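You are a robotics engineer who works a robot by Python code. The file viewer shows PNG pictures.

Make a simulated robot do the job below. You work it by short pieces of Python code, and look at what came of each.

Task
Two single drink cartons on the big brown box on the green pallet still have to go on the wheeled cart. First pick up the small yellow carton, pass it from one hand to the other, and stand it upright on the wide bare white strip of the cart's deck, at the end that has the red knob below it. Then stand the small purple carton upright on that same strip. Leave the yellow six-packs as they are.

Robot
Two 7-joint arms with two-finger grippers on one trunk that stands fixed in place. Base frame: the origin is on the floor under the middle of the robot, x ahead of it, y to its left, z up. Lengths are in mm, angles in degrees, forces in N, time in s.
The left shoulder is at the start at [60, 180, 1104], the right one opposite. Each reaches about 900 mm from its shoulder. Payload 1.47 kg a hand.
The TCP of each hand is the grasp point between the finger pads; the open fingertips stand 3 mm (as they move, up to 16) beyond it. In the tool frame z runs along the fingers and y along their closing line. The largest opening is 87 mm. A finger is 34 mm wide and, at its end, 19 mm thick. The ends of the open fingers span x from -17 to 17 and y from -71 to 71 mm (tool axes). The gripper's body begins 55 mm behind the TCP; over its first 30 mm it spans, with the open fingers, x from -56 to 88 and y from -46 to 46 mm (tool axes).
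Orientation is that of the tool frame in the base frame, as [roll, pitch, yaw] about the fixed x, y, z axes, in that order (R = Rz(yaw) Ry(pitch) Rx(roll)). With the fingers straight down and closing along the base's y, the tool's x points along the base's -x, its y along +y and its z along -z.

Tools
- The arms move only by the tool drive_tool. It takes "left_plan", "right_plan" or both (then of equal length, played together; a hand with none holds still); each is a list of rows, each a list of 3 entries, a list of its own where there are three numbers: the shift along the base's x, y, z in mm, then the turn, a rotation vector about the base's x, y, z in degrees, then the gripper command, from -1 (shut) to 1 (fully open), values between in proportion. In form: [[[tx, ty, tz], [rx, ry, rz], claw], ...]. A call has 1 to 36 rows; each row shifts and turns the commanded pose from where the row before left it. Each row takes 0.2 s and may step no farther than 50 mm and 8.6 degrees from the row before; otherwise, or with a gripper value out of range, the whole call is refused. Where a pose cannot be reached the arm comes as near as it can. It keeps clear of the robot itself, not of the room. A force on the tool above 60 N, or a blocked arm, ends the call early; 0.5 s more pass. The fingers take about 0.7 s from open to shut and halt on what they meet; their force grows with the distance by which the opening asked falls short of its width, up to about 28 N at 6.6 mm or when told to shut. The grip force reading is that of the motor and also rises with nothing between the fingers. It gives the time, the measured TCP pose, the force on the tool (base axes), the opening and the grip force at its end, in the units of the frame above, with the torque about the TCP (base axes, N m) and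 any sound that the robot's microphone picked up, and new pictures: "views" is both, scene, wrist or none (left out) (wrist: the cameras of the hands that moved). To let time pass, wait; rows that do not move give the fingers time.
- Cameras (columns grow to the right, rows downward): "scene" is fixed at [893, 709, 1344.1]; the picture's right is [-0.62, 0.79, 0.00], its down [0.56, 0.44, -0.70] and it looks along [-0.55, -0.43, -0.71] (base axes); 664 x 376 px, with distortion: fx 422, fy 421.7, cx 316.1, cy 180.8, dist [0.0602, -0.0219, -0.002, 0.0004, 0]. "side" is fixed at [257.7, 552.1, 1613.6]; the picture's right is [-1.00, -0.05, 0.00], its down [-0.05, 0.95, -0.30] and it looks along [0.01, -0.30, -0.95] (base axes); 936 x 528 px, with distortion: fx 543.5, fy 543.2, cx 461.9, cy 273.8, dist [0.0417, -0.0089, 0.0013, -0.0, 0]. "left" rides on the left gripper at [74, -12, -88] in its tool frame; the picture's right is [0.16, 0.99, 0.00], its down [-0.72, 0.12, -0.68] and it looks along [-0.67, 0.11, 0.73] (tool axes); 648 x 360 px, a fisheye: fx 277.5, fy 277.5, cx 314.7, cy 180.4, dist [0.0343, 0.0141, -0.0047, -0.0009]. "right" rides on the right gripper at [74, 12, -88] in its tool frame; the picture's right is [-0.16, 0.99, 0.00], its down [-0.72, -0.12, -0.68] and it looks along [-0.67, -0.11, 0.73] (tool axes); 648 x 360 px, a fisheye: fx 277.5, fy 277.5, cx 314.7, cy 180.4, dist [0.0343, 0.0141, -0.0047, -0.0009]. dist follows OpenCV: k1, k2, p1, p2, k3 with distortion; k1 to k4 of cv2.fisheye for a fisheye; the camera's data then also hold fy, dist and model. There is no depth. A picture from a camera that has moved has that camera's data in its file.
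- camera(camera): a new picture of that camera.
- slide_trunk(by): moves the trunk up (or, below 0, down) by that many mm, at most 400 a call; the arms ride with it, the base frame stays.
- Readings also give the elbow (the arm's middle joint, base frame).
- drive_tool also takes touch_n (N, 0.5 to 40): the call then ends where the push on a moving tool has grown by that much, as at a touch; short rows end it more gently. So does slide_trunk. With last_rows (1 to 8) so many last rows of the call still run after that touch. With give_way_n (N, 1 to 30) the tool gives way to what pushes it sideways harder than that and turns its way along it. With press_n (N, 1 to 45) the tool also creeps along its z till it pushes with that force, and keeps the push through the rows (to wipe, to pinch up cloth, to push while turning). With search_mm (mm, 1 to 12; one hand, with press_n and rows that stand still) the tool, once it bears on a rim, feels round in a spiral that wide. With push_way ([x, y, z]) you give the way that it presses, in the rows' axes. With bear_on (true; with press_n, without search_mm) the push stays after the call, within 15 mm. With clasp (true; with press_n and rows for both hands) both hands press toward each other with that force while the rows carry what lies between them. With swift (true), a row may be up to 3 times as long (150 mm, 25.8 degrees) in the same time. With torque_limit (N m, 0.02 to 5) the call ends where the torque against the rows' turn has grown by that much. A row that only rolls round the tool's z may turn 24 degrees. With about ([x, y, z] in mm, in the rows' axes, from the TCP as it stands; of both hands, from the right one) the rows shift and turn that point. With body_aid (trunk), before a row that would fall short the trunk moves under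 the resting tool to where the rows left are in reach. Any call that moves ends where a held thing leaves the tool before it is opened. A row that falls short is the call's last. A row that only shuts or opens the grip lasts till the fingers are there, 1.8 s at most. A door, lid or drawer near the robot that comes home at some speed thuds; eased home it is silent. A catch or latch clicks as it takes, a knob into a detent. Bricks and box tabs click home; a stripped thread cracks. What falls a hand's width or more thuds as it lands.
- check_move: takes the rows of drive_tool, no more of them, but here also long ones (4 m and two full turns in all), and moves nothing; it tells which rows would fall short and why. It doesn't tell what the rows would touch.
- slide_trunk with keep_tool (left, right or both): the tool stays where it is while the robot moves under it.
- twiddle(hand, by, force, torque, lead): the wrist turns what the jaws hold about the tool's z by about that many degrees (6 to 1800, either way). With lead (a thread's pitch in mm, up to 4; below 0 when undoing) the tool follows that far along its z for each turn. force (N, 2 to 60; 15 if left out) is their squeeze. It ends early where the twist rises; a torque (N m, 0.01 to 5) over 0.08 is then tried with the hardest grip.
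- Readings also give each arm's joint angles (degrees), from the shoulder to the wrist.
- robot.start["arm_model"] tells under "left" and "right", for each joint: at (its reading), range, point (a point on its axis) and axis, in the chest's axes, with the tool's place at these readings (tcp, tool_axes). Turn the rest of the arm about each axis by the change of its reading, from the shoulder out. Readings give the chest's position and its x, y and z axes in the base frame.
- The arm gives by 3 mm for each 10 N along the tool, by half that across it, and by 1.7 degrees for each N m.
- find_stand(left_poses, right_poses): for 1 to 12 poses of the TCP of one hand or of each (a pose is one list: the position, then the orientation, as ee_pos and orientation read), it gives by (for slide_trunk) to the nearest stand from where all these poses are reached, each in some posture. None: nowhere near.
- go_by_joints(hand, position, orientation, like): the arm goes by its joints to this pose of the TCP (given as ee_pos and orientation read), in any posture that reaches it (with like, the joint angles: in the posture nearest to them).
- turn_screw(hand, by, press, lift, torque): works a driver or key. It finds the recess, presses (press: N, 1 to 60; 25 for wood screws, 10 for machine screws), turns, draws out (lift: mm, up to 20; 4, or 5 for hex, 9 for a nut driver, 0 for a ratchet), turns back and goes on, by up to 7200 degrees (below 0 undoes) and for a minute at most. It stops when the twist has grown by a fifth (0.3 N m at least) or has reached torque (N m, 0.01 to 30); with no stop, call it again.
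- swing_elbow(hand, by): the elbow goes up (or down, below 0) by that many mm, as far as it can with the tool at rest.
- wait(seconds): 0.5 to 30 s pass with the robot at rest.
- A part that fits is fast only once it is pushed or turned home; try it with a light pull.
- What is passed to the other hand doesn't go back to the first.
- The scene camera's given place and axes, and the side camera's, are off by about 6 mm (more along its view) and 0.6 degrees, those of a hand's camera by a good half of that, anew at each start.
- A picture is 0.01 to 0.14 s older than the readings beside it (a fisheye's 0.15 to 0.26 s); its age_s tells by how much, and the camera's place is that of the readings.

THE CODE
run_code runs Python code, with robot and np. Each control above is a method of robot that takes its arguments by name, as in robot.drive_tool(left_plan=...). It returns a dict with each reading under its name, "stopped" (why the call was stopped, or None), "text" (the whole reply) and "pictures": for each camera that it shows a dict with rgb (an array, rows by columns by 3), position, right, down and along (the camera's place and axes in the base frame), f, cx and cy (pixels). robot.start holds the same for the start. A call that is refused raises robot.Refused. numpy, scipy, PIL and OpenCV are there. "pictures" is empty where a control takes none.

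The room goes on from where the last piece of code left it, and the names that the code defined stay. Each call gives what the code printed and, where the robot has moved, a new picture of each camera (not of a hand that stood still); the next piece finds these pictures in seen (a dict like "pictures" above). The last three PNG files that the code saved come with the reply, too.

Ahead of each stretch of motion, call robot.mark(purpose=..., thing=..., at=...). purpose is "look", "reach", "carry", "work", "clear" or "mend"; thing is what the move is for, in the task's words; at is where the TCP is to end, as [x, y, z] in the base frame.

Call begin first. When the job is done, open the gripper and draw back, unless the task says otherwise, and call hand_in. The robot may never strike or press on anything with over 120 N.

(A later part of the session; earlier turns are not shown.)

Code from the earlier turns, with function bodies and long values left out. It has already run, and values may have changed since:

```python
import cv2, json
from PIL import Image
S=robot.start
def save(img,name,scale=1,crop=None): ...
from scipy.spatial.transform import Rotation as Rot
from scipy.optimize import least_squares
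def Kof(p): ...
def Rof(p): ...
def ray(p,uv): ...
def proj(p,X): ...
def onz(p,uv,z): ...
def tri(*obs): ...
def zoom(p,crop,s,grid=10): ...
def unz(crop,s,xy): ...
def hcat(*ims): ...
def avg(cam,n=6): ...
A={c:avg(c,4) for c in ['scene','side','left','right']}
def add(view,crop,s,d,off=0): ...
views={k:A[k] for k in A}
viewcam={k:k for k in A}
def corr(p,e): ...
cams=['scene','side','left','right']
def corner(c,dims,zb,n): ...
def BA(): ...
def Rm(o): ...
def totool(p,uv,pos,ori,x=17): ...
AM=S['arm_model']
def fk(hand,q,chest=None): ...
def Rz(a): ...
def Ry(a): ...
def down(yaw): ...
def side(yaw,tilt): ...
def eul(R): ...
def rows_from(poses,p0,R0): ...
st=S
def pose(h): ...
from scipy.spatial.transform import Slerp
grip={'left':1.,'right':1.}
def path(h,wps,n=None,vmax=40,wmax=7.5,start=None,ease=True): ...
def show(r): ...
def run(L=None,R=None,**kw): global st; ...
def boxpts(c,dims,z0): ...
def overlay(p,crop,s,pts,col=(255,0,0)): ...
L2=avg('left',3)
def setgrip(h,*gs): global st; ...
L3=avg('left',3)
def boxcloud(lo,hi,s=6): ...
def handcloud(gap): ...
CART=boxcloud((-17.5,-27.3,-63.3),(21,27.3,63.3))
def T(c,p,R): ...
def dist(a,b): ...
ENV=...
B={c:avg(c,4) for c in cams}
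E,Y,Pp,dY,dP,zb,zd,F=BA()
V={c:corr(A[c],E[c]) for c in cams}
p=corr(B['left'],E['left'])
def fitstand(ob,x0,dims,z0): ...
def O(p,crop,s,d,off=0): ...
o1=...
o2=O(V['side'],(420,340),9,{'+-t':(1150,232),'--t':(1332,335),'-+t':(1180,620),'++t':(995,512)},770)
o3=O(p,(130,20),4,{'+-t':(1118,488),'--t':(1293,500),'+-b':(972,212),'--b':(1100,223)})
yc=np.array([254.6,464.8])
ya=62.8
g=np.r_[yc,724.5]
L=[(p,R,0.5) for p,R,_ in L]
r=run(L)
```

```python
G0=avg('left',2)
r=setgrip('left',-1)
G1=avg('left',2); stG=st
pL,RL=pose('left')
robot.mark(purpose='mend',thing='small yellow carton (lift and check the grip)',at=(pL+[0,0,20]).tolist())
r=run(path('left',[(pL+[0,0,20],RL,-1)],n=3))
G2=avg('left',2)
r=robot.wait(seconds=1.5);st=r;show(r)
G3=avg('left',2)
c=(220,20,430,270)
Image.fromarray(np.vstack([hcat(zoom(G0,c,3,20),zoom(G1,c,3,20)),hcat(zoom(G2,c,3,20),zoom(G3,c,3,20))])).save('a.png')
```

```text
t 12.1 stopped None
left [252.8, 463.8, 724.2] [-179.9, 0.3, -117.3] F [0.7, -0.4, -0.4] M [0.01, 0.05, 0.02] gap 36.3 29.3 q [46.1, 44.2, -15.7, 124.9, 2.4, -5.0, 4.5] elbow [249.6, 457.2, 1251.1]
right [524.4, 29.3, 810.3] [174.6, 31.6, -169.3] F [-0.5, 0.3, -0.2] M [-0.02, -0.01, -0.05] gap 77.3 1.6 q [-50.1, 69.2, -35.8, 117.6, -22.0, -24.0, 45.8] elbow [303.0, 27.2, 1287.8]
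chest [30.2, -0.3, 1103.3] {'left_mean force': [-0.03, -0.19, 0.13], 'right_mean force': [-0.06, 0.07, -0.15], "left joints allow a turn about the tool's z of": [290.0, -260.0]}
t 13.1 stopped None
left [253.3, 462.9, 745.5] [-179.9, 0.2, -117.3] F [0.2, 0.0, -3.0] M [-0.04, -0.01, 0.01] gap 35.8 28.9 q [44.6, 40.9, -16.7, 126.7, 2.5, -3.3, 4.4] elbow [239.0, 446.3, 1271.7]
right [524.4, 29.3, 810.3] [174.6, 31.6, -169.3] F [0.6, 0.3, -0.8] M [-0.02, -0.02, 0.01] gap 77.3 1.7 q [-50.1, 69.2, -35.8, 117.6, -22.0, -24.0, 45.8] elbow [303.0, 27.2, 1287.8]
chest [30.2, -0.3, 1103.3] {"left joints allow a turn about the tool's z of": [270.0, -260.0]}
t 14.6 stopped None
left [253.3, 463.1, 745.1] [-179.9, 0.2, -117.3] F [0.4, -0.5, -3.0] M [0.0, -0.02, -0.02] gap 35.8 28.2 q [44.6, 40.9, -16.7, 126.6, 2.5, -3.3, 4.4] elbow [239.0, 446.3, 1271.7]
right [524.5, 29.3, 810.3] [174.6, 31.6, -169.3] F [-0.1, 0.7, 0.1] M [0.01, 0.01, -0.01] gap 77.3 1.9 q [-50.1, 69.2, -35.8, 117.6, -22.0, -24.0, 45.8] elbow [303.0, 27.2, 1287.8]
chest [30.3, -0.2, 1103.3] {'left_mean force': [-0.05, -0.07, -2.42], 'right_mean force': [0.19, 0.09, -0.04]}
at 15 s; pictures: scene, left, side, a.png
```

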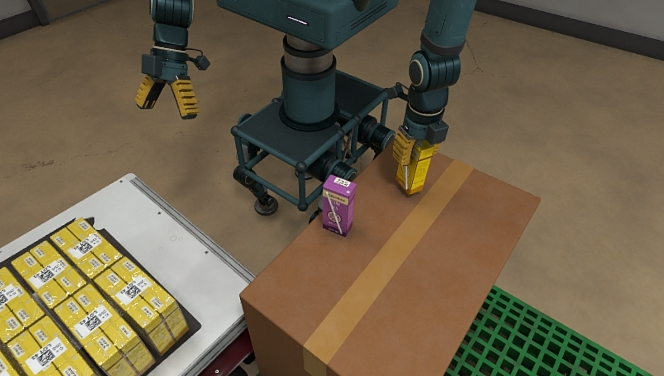

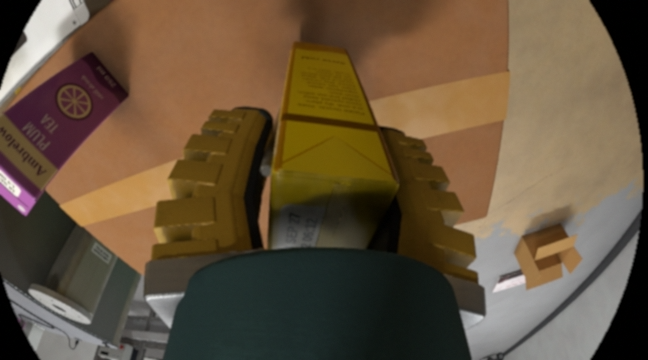

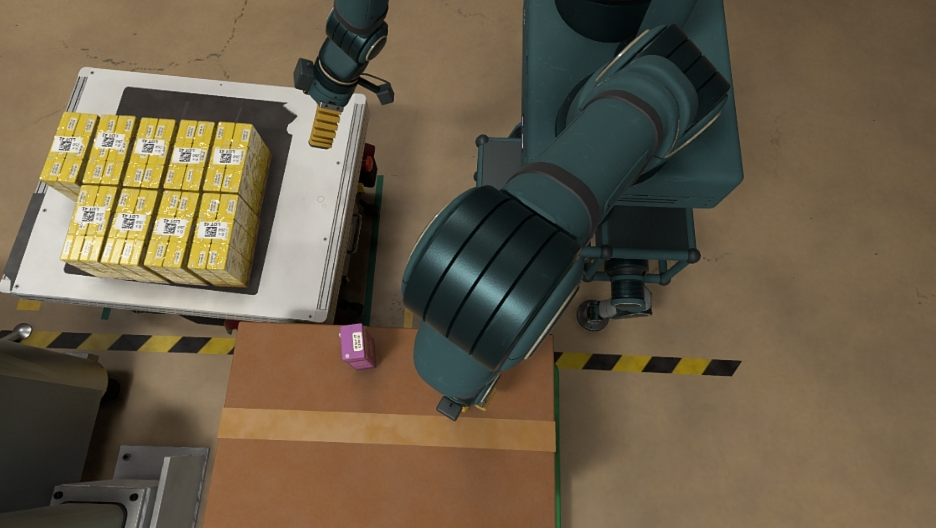

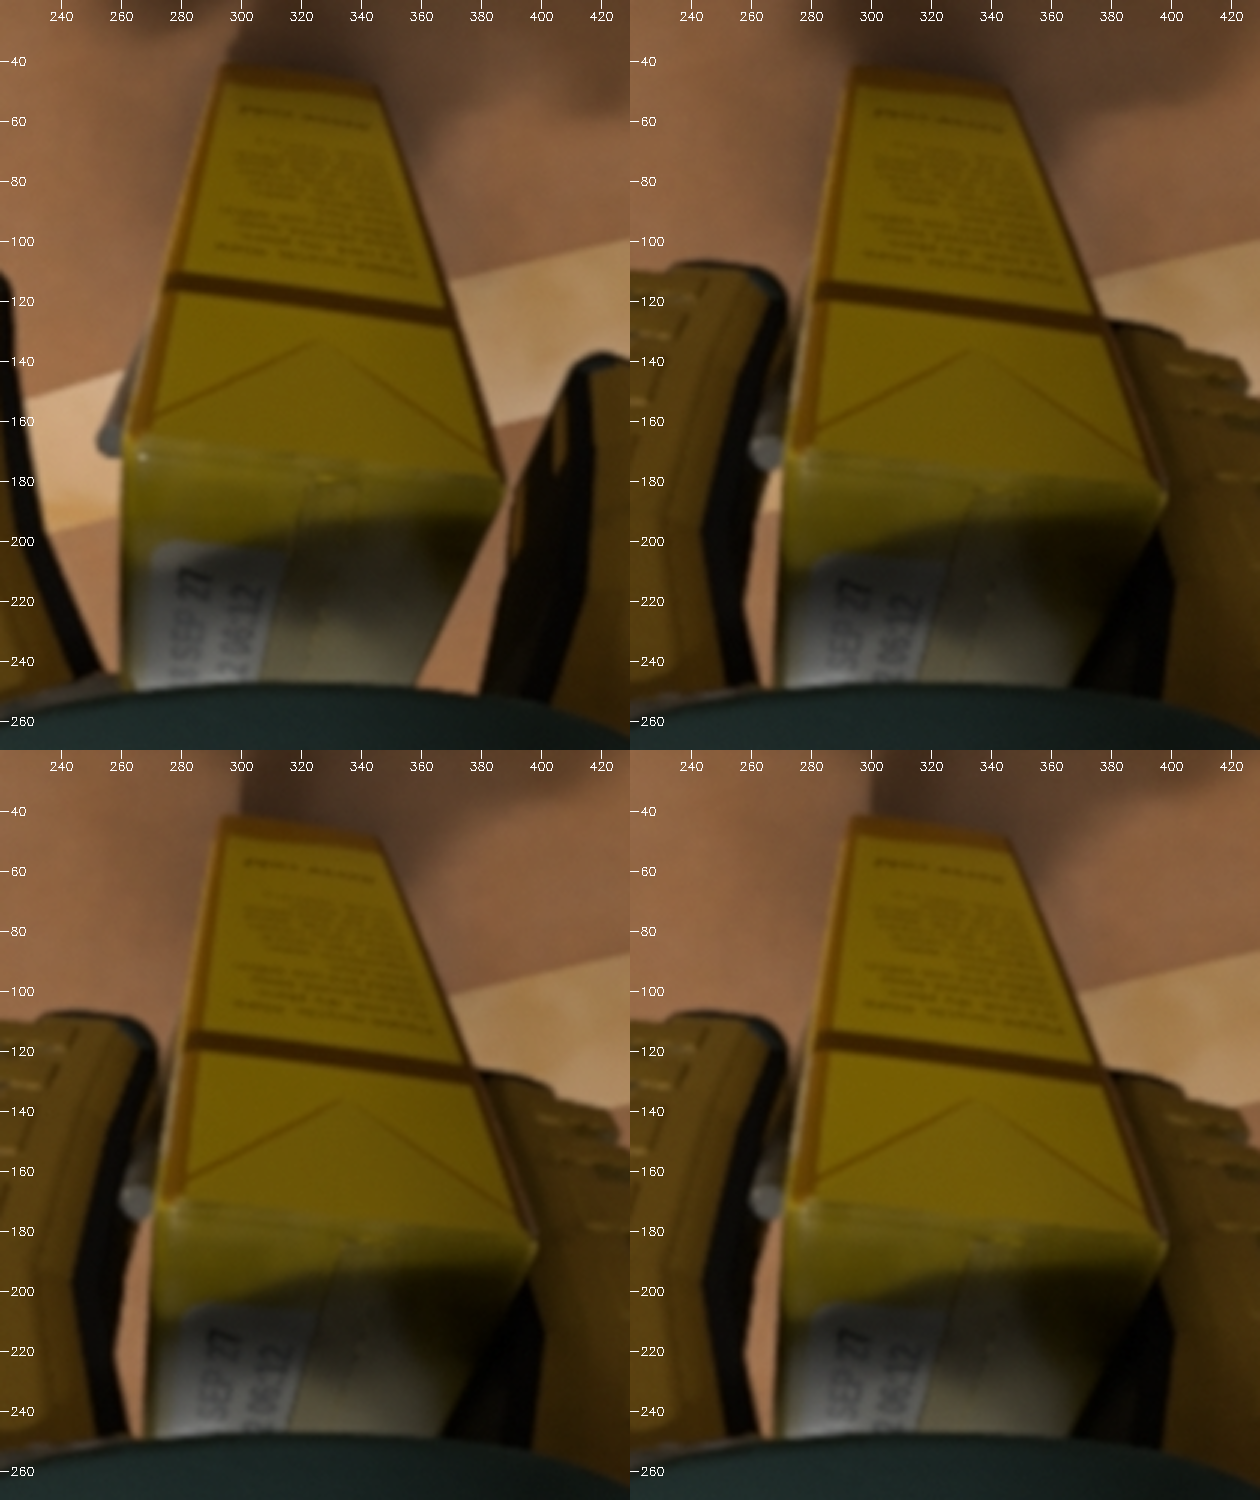

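```python
C={c:avg(c,4) for c in ['scene','side']}
pR,RR=pose('right')
def toolgrid(p,crop,s,pos,R,y=0):
    im=zoom(p,crop,s,0)
    f=lambda X:tuple(int(round(t)) for t in (proj(p,pos+R@np.array(X,float))[0]-crop[:2]+.5)*s)
    for x in range(-60,121,20):
        for z in range(-160,21,20):
            cv2.circle(im,f((x,y,z)),2,(255,0,0),-1)
        cv2.putText(im,str(x),f((x,y,28)),0,.4,(255,255,0),1)
    for z in range(-160,21,20): cv2.putText(im,str(z),f((128,y,z)),0,.4,(255,255,0),1)
    return im
Image.fromarray(hcat(toolgrid(corr(C['side'],E['side']),(280,20,430,160),6,pR,RR),toolgrid(corr(C['scene'],E['scene']),(120,10,240,135),7,pR,RR))).save('a.png')
Image.fromarray(toolgrid(V['side'],(210,0,380,120),8,np.array(S['right_ee_pos']),Rm(S['right_orientation']),12)).save('b.png')
Image.fromarray(hcat(zoom(C['scene'],(380,110,460,210),9),zoom(G3,(240,20,420,260),4,20))).save('c.png')
```

```text
at 15 s; pictures: a.png, b.png, c.png
```

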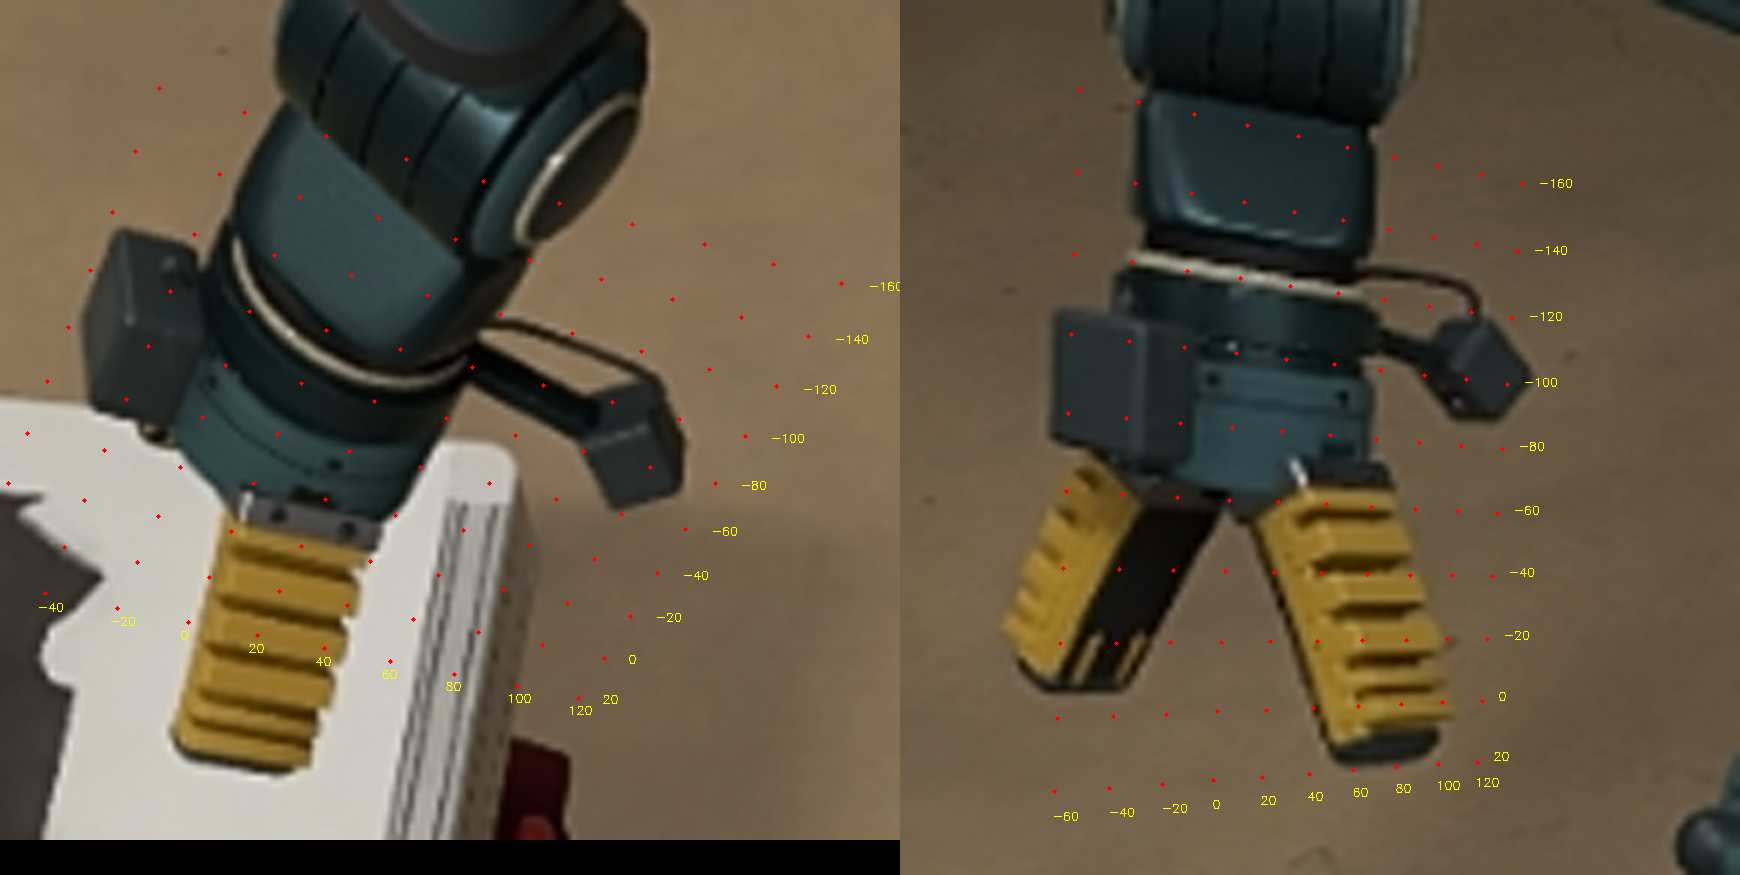

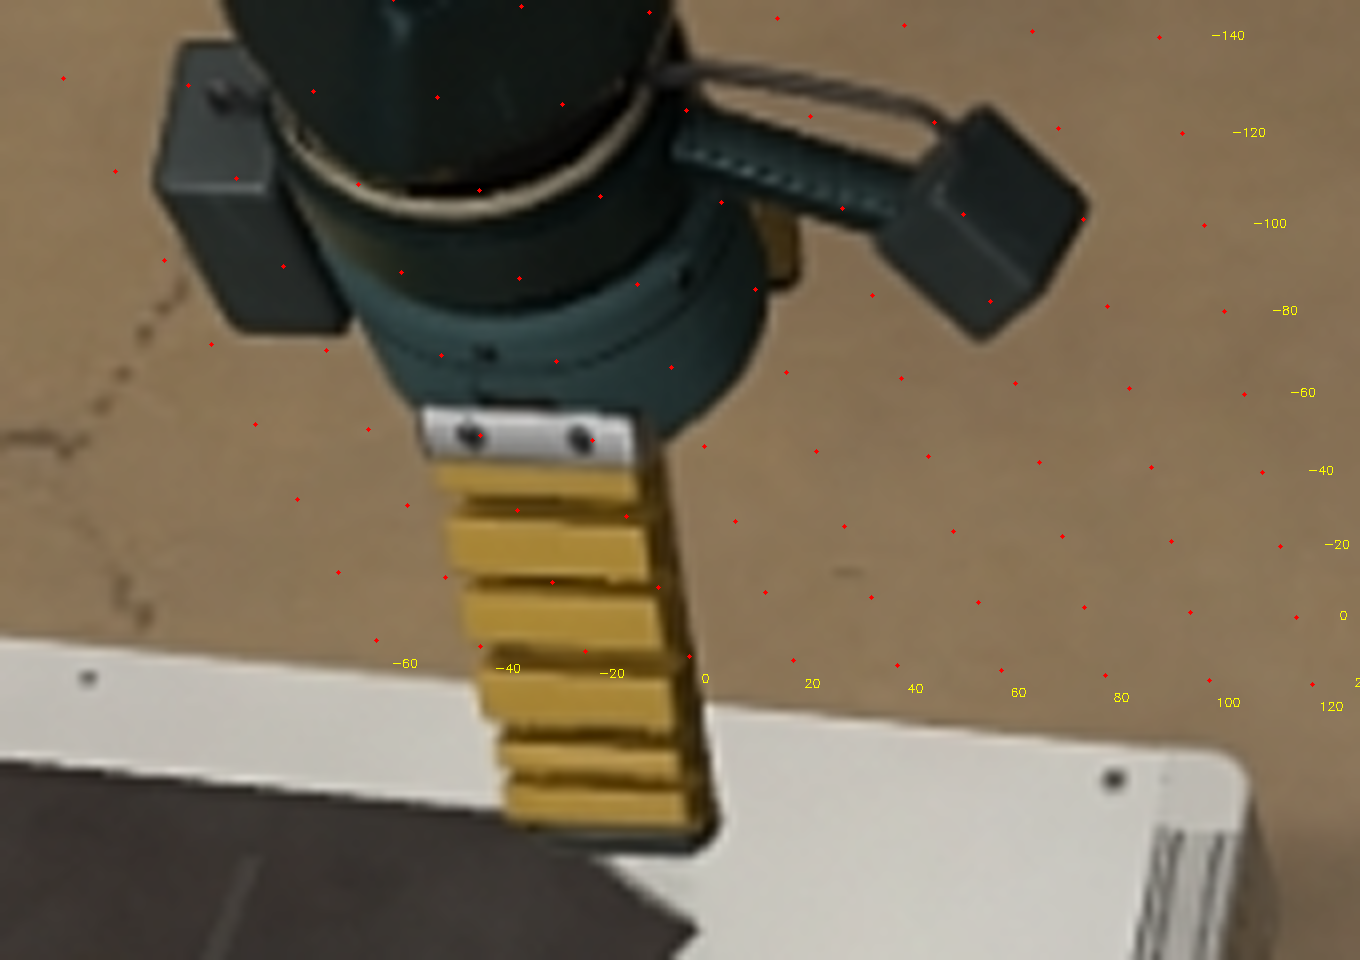

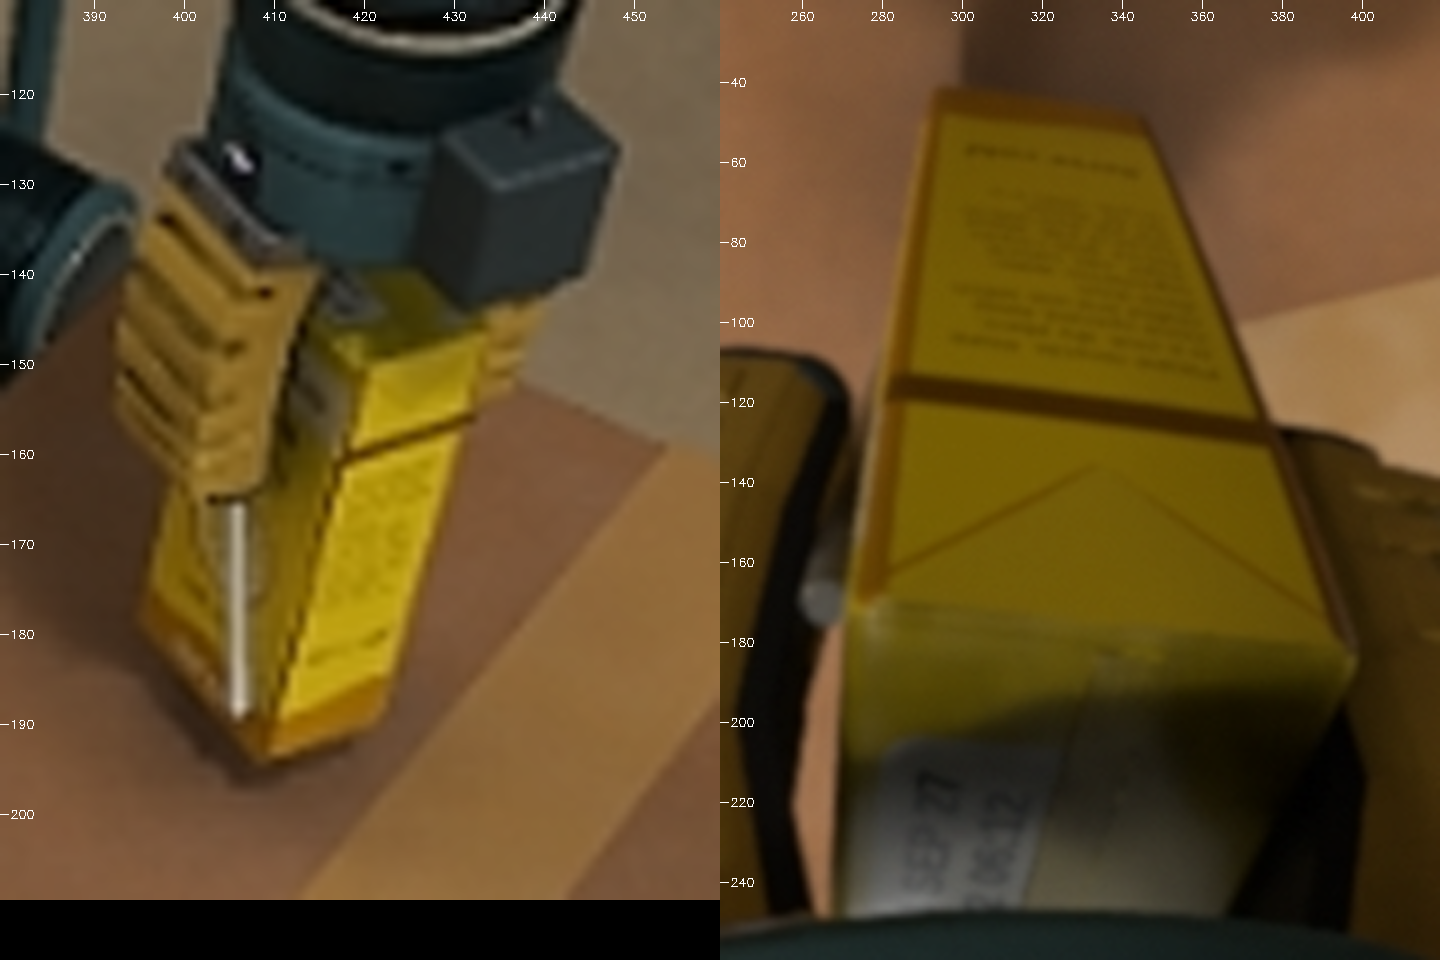

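```python
DIM=np.array([34.8,54.2,126.])
def cpt(n): return np.array([1 if n[0]=='+' else -1,1 if n[1]=='+' else -1,1 if n[2]=='t' else -1])*DIM/2
def fit6(ob,c0,R0,ps=10,rs=10):
    def res(x):
        R=Rot.from_rotvec(x[3:],degrees=True).as_matrix()@R0
        return np.concatenate([proj(p,x[:3]+R@cpt(n))[0]-uv for p,n,uv in ob]+[(x[:3]-c0)/ps,x[3:]/rs])
    s=least_squares(res,np.r_[c0,0,0,0]);R=Rot.from_rotvec(s.x[3:],degrees=True).as_matrix()@R0
    print('fit c',s.x[:3],'rpy',eul(R),'rms',np.sqrt(np.mean(s.fun[:-6]**2)));return s.x[:3],R
pL,RL=pose('left')
o1=O(V['scene'],(380,110),9,{'+-b':(135,622),'++b':(265,767),'-+b':(382,725),'++t':(365,368)})
o2=O(corr(G3,E['left']),(240,20),4,{'+-b':(930,86),'--b':(1146,113),'+-t':(843,597),'--t':(1362,650)},720)
fit6(o2,np.array([254.6,464.8,718]),Rz(-27.2))
c,Rc=fit6(o1+o2,np.array([254.6,464.8,718]),Rz(-27.2))
cL=RL.T@(c-pL);RcL=RL.T@Rc;print(cL,eul(RcL))
ENV['box']=boxcloud((95,349,400),(670,705,zb),10);ENV['deck']=boxcloud((527,-285,390),(1200,312,zd),10)
HY=30
Rch=Rz(HY-90); RLh=Rch@RcL.T; ch=np.array([608,100,613.]); Hl=ch-RLh@cL
print(Hl,eul(RLh))
sl=Slerp([0,1],Rot.from_matrix([RL,RLh]));Q=lambda t:sl(t).as_matrix()
Lp=path('left',[((335,497,762),Q(.1),-1),((445,517,765),Q(.25),-1),((555,465,765),Q(.45),-1),((603,350,765),Q(.65),-1),((613,240,745),Q(.85),-1),(Hl,RLh,-1)],vmax=30)
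a=Rch[:,1]
RS=side(HY,20)
gS=ch+Rch@np.array([2.0,0.8,40-63])
pre=gS-100*RS[:,2]
Rp=path('right',[(pre,RS,.5)],n=len(Lp)-5); Rp+= [Rp[-1]]*5
print(len(Lp),gS,pre)
for (p,R,g),(q,Qq,h) in zip(Lp,Rp):
    l=np.vstack([T(handcloud(36),p,R),T(CART,p+R@cL,R@RcL)]);rr=T(handcloud(43.5*(h+1)),q,Qq)
    print(p,q,'LR %.0f'%dist(l,rr),{k:(int(dist(e,l)),int(dist(e,rr))) for k,e in ENV.items()})
lr=rows_from(Lp+[Lp[-1]],*pose('left'));rr=rows_from(Rp+[(gS,RS,.5)],*pose('right'))
print(robot.check_move(left_plan=lr,right_plan=rr)['text'])
```

```text
fit c [255.52 465.41 717.78] rpy [  0.28  -1.22 -26.55] rms 0.24710996349258713
fit c [255.48 465.4  717.82] rpy [  0.29  -1.22 -26.47] rms 0.22224148759922263
[-2.95 -0.83 27.29] [-179.91    1.11  -90.83]
[605.32  98.85 640.31] [ 178.89   -0.11 -150.83]
27 [609.69  98.67 590.  ] [528.31  51.68 624.2 ]
[263.47 468.41 748.09] [524.57  29.74 806.65] LR 356 {'box': (23, 298), 'deck': (347, 323), 'packs': (497, 272), 'purple': (107, 287)}
[284.12 478.43 753.72] [524.72  30.62 799.35] LR 357 {'box': (28, 294), 'deck': (340, 316), 'packs': (486, 266), 'purple': (92, 286)}
[310.51 489.31 759.3 ] [524.91  31.71 790.23] LR 357 {'box': (34, 289), 'deck': (331, 306), 'packs': (471, 259), 'purple': (74, 285)}
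[337.57 497.67 762.13] [525.1   32.81 781.11] LR 353 {'box': (37, 284), 'deck': (321, 297), 'packs': (455, 252), 'purple': (56, 284)}
[365.78 504.91 763.37] [525.29  33.91 771.99] LR 350 {'box': (38, 279), 'deck': (311, 288), 'packs': (437, 245), 'purple': (45, 282)}
[394.79 511.39 764.3 ] [525.47  35.01 762.86] LR 349 {'box': (39, 274), 'deck': (302, 279), 'packs': (418, 238), 'purple': (45, 281)}
[423.64 515.82 764.86] [525.66  36.1  753.74] LR 346 {'box': (39, 270), 'deck': (294, 270), 'packs': (399, 232), 'purple': (45, 280)}
[451.54 516.74 765.  ] [525.85  37.2  744.62] LR 342 {'box': (39, 266), 'deck': (287, 261), 'packs': (380, 225), 'purple': (53, 279)}
[480.77 510.47 765.  ] [526.03  38.3  735.5 ] LR 333 {'box': (40, 262), 'deck': (278, 252), 'packs': (356, 219), 'purple': (57, 278)}
[509.99 497.87 765.  ] [526.22  39.39 726.37] LR 320 {'box': (40, 259), 'deck': (267, 243), 'packs': (328, 213), 'purple': (65, 277)}
[536.  481.6 765. ] [526.41  40.49 717.25] LR 305 {'box': (40, 256), 'deck': (258, 234), 'packs': (300, 207), 'purple': (71, 277)}
[555.6  464.34 765.  ] [526.59  41.59 708.13] LR 292 {'box': (40, 253), 'deck': (249, 226), 'packs': (276, 201), 'purple': (79, 276)}
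[570.63 443.25 765.  ] [526.78  42.69 699.01] LR 277 {'box': (40, 250), 'deck': (240, 217), 'packs': (253, 196), 'purple': (82, 275)}
[583.88 416.43 765.  ] [526.97  43.78 689.88] LR 260 {'box': (40, 247), 'deck': (230, 208), 'packs': (227, 190), 'purple': (89, 274)}
[594.53 386.8  765.  ] [527.15  44.88 680.76] LR 242 {'box': (40, 244), 'deck': (223, 200), 'packs': (202, 185), 'purple': (95, 273)}
[601.77 357.29 765.  ] [527.34  45.98 671.64] LR 222 {'box': (40, 242), 'deck': (219, 191), 'packs': (179, 181), 'purple': (99, 272)}
[605.97 329.08 763.96] [527.53  47.07 662.52] LR 202 {'box': (39, 240), 'deck': (218, 179), 'packs': (157, 176), 'purple': (106, 271)}
[609.43 299.88 759.81] [527.71  48.17 653.39] LR 177 {'box': (39, 238), 'deck': (213, 166), 'packs': (136, 172), 'purple': (119, 270)}
[611.91 270.86 753.46] [527.9   49.27 644.27] LR 154 {'box': (54, 236), 'deck': (207, 154), 'packs': (119, 169), 'purple': (136, 270)}
[612.98 243.43 746.01] [528.09  50.37 635.15] LR 132 {'box': (77, 235), 'deck': (200, 142), 'packs': (108, 165), 'purple': (154, 269)}
[612.96 217.88 736.93] [528.24  51.24 627.85] LR 115 {'box': (100, 234), 'deck': (191, 132), 'packs': (102, 163), 'purple': (172, 268)}
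[612.7  193.06 724.31] [528.31  51.68 624.2 ] LR 100 {'box': (125, 234), 'deck': (178, 128), 'packs': (95, 162), 'purple': (191, 268)}
[612.06 169.04 708.46] [528.31  51.68 624.2 ] LR 86 {'box': (144, 234), 'deck': (162, 128), 'packs': (88, 162), 'purple': (210, 268)}
[610.85 145.94 689.75] [528.31  51.68 624.2 ] LR 73 {'box': (159, 234), 'deck': (144, 128), 'packs': (83, 162), 'purple': (229, 268)}
[608.89 123.86 668.54] [528.31  51.68 624.2 ] LR 60 {'box': (177, 234), 'deck': (122, 128), 'packs': (84, 162), 'purple': (244, 268)}
[606.68 107.   650.02] [528.31  51.68 624.2 ] LR 43 {'box': (189, 234), 'deck': (104, 128), 'packs': (86, 162), 'purple': (255, 268)}
[605.32  98.85 640.31] [528.31  51.68 624.2 ] LR 32 {'box': (193, 234), 'deck': (94, 128), 'packs': (87, 162), 'purple': (261, 268)}
every row is in reach
at 15 s; pictures: scene, side
```

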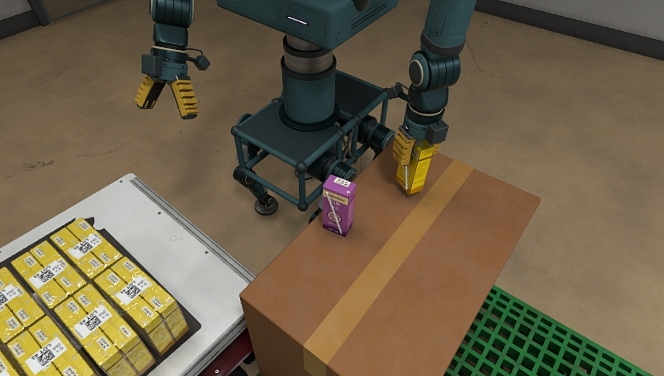

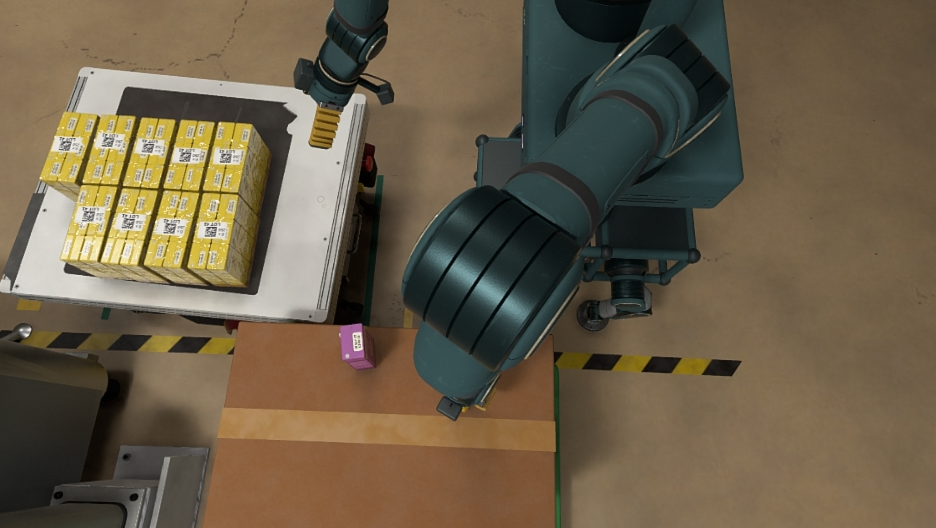

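```python
pre=gS-95*a+[0,0,15]
Rp=path('right',[(pre,RS,.6)],n=len(Lp)-5); Rp+= [Rp[-1]]*5
ck=robot.check_move(left_plan=rows_from(Lp,*pose('left')),right_plan=rows_from(Rp,*pose('right')))['text']
assert ck.startswith('every'),ck
robot.mark(purpose='carry',thing='small yellow carton, to the right hand',at=Hl.tolist())
r=run(Lp,Rp)
print(Hl,eul(RLh),pre,eul(RS))
```

```text
t 20.3 stopped None
left [604.6, 98.8, 637.6] [178.8, -0.3, -150.4] F [0.9, -1.0, -3.0] M [-0.01, 0.01, 0.01] gap 35.8 28.9 q [-11.7, 86.7, -21.9, 69.6, 2.9, 28.7, 36.6] elbow [423.6, 119.2, 1111.1]
right [525.8, 52.3, 605.4] [179.1, 70.0, -151.1] F [0.0, -0.3, 0.6] M [0.01, -0.02, 0.01] gap 71.0 2.4 q [-35.4, 113.4, -30.8, 89.7, 7.3, -78.4, 16.7] elbow [331.0, 37.1, 998.8]
chest [29.8, 0.7, 1103.9] {"left joints allow a turn about the tool's z of": [250.0, -80.0], "right joints allow a turn about the tool's z of": [240.0, -190.0]}
[605.32  98.85 640.31] [ 178.89   -0.11 -150.83] [527.42  51.17 605.  ] [ 180.   70. -150.]
at 20 s; pictures: scene, right, left, side
```

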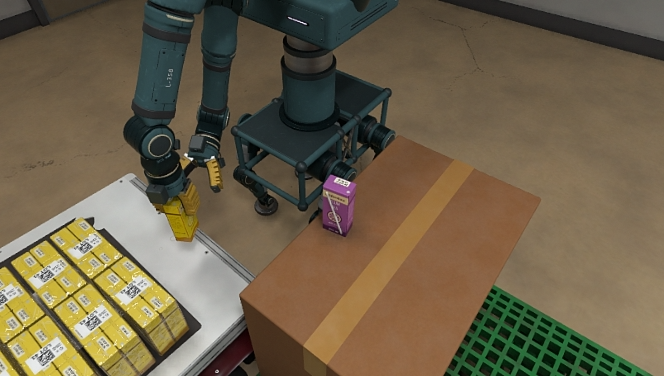

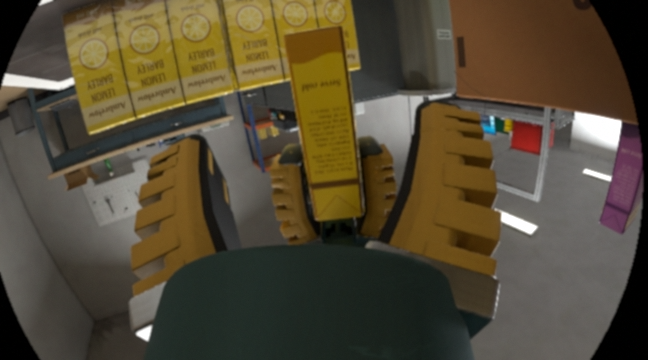

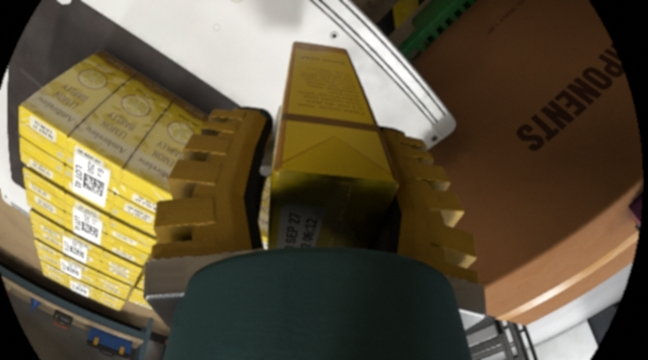

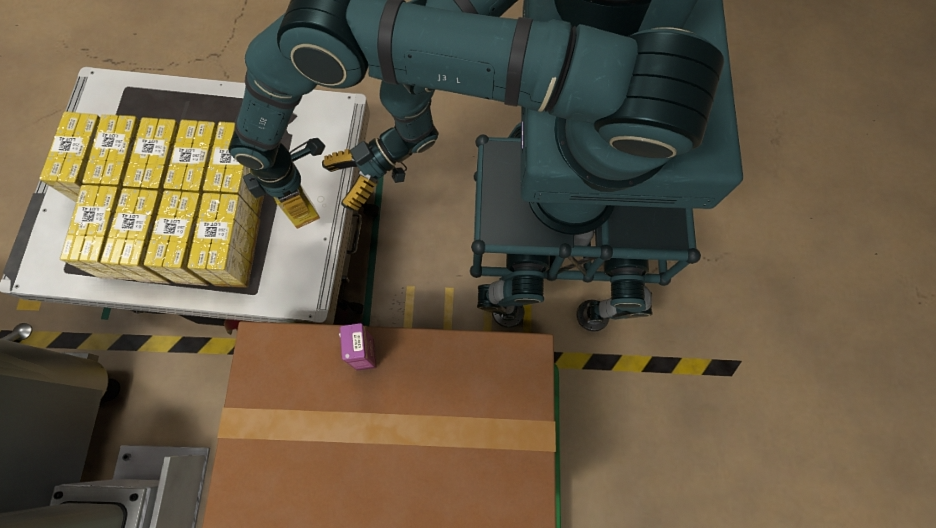

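```python
H0={c:avg(c,3) for c in cams}; stH=st
pL,RL=pose('left');pR,RR=pose('right')
c=pL+RL@cL;Rc=RL@RcL;print(c,eul(Rc))
pts={n:c+Rc@cpt(n) for n in ['+-t','--t','+-b','--b','++b','-+b']}
Image.fromarray(overlay(corr(H0['right'],E['right']),(240,10,420,260),5,pts)).save('a.png')
Image.fromarray(hcat(overlay(corr(H0['left'],E['left']),(240,20,420,260),4,pts),overlay(corr(H0['side'],E['side']),(240,120,420,250),5,pts))).save('b.png')
Image.fromarray(zoom(H0['right'],(130,80,510,300),4,20)).save('c.png')
def iksim(h,q,poses):
    q=np.array(q,float);out=[]
    p0,R0,_=fk(h,q);off=pose(h)[0]-p0
    lo,hi=np.array(AM[h]['range']).T
    for p,R,_ in poses:
        q0=q.copy()
        def res(x):
            a,b,_=fk(h,x);return np.r_[a+off-p,3*Rot.from_matrix(b@R.T).as_rotvec(degrees=True),.05*(x-q0)]
        q=least_squares(res,np.clip(q,lo+.1,hi-.1),bounds=(lo,hi)).x;out.append((q,fk(h,q)[2]))
    return out
def armline(P): return np.vstack([np.linspace(P[1],P[3],30),np.linspace(P[3],P[5],30)])
la=armline(fk('left',st['left_joint angles'])[2])
gS=c+Rc@np.array([2.0,0.8,40-63])
print(dist(la,armline(fk('right',st['right_joint angles'])[2])))
for q,P in iksim('right',st['right_joint angles'],path('right',[(gS,RS,.6)],n=5)): print(q,P[3],dist(la,armline(P)))
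```

```text
[607.17  99.96 610.28] [ -0.19   0.09 -59.57]
144.2367287342897
[-35.1  113.6  -31.04  87.43   7.31 -76.41  16.44] [333.72  38.46 996.59] 146.3004087759043
[-34.31 114.15 -31.62  82.62   7.03 -72.45  16.15] [334.87  34.76 992.12] 151.9840951756039
[-33.04 115.17 -32.39  76.01   6.71 -67.32  15.73] [336.04  28.95 984.24] 161.66203896865474
[-31.76 116.29 -33.06  70.12   6.49 -63.    15.35] [336.64  23.12 975.83] 171.07042118061622
[-31.01 116.96 -33.42  66.92   6.39 -60.74  15.13] [336.77  19.71 970.81] 175.09883574271055
at 20 s; pictures: a.png, b.png, c.png
```

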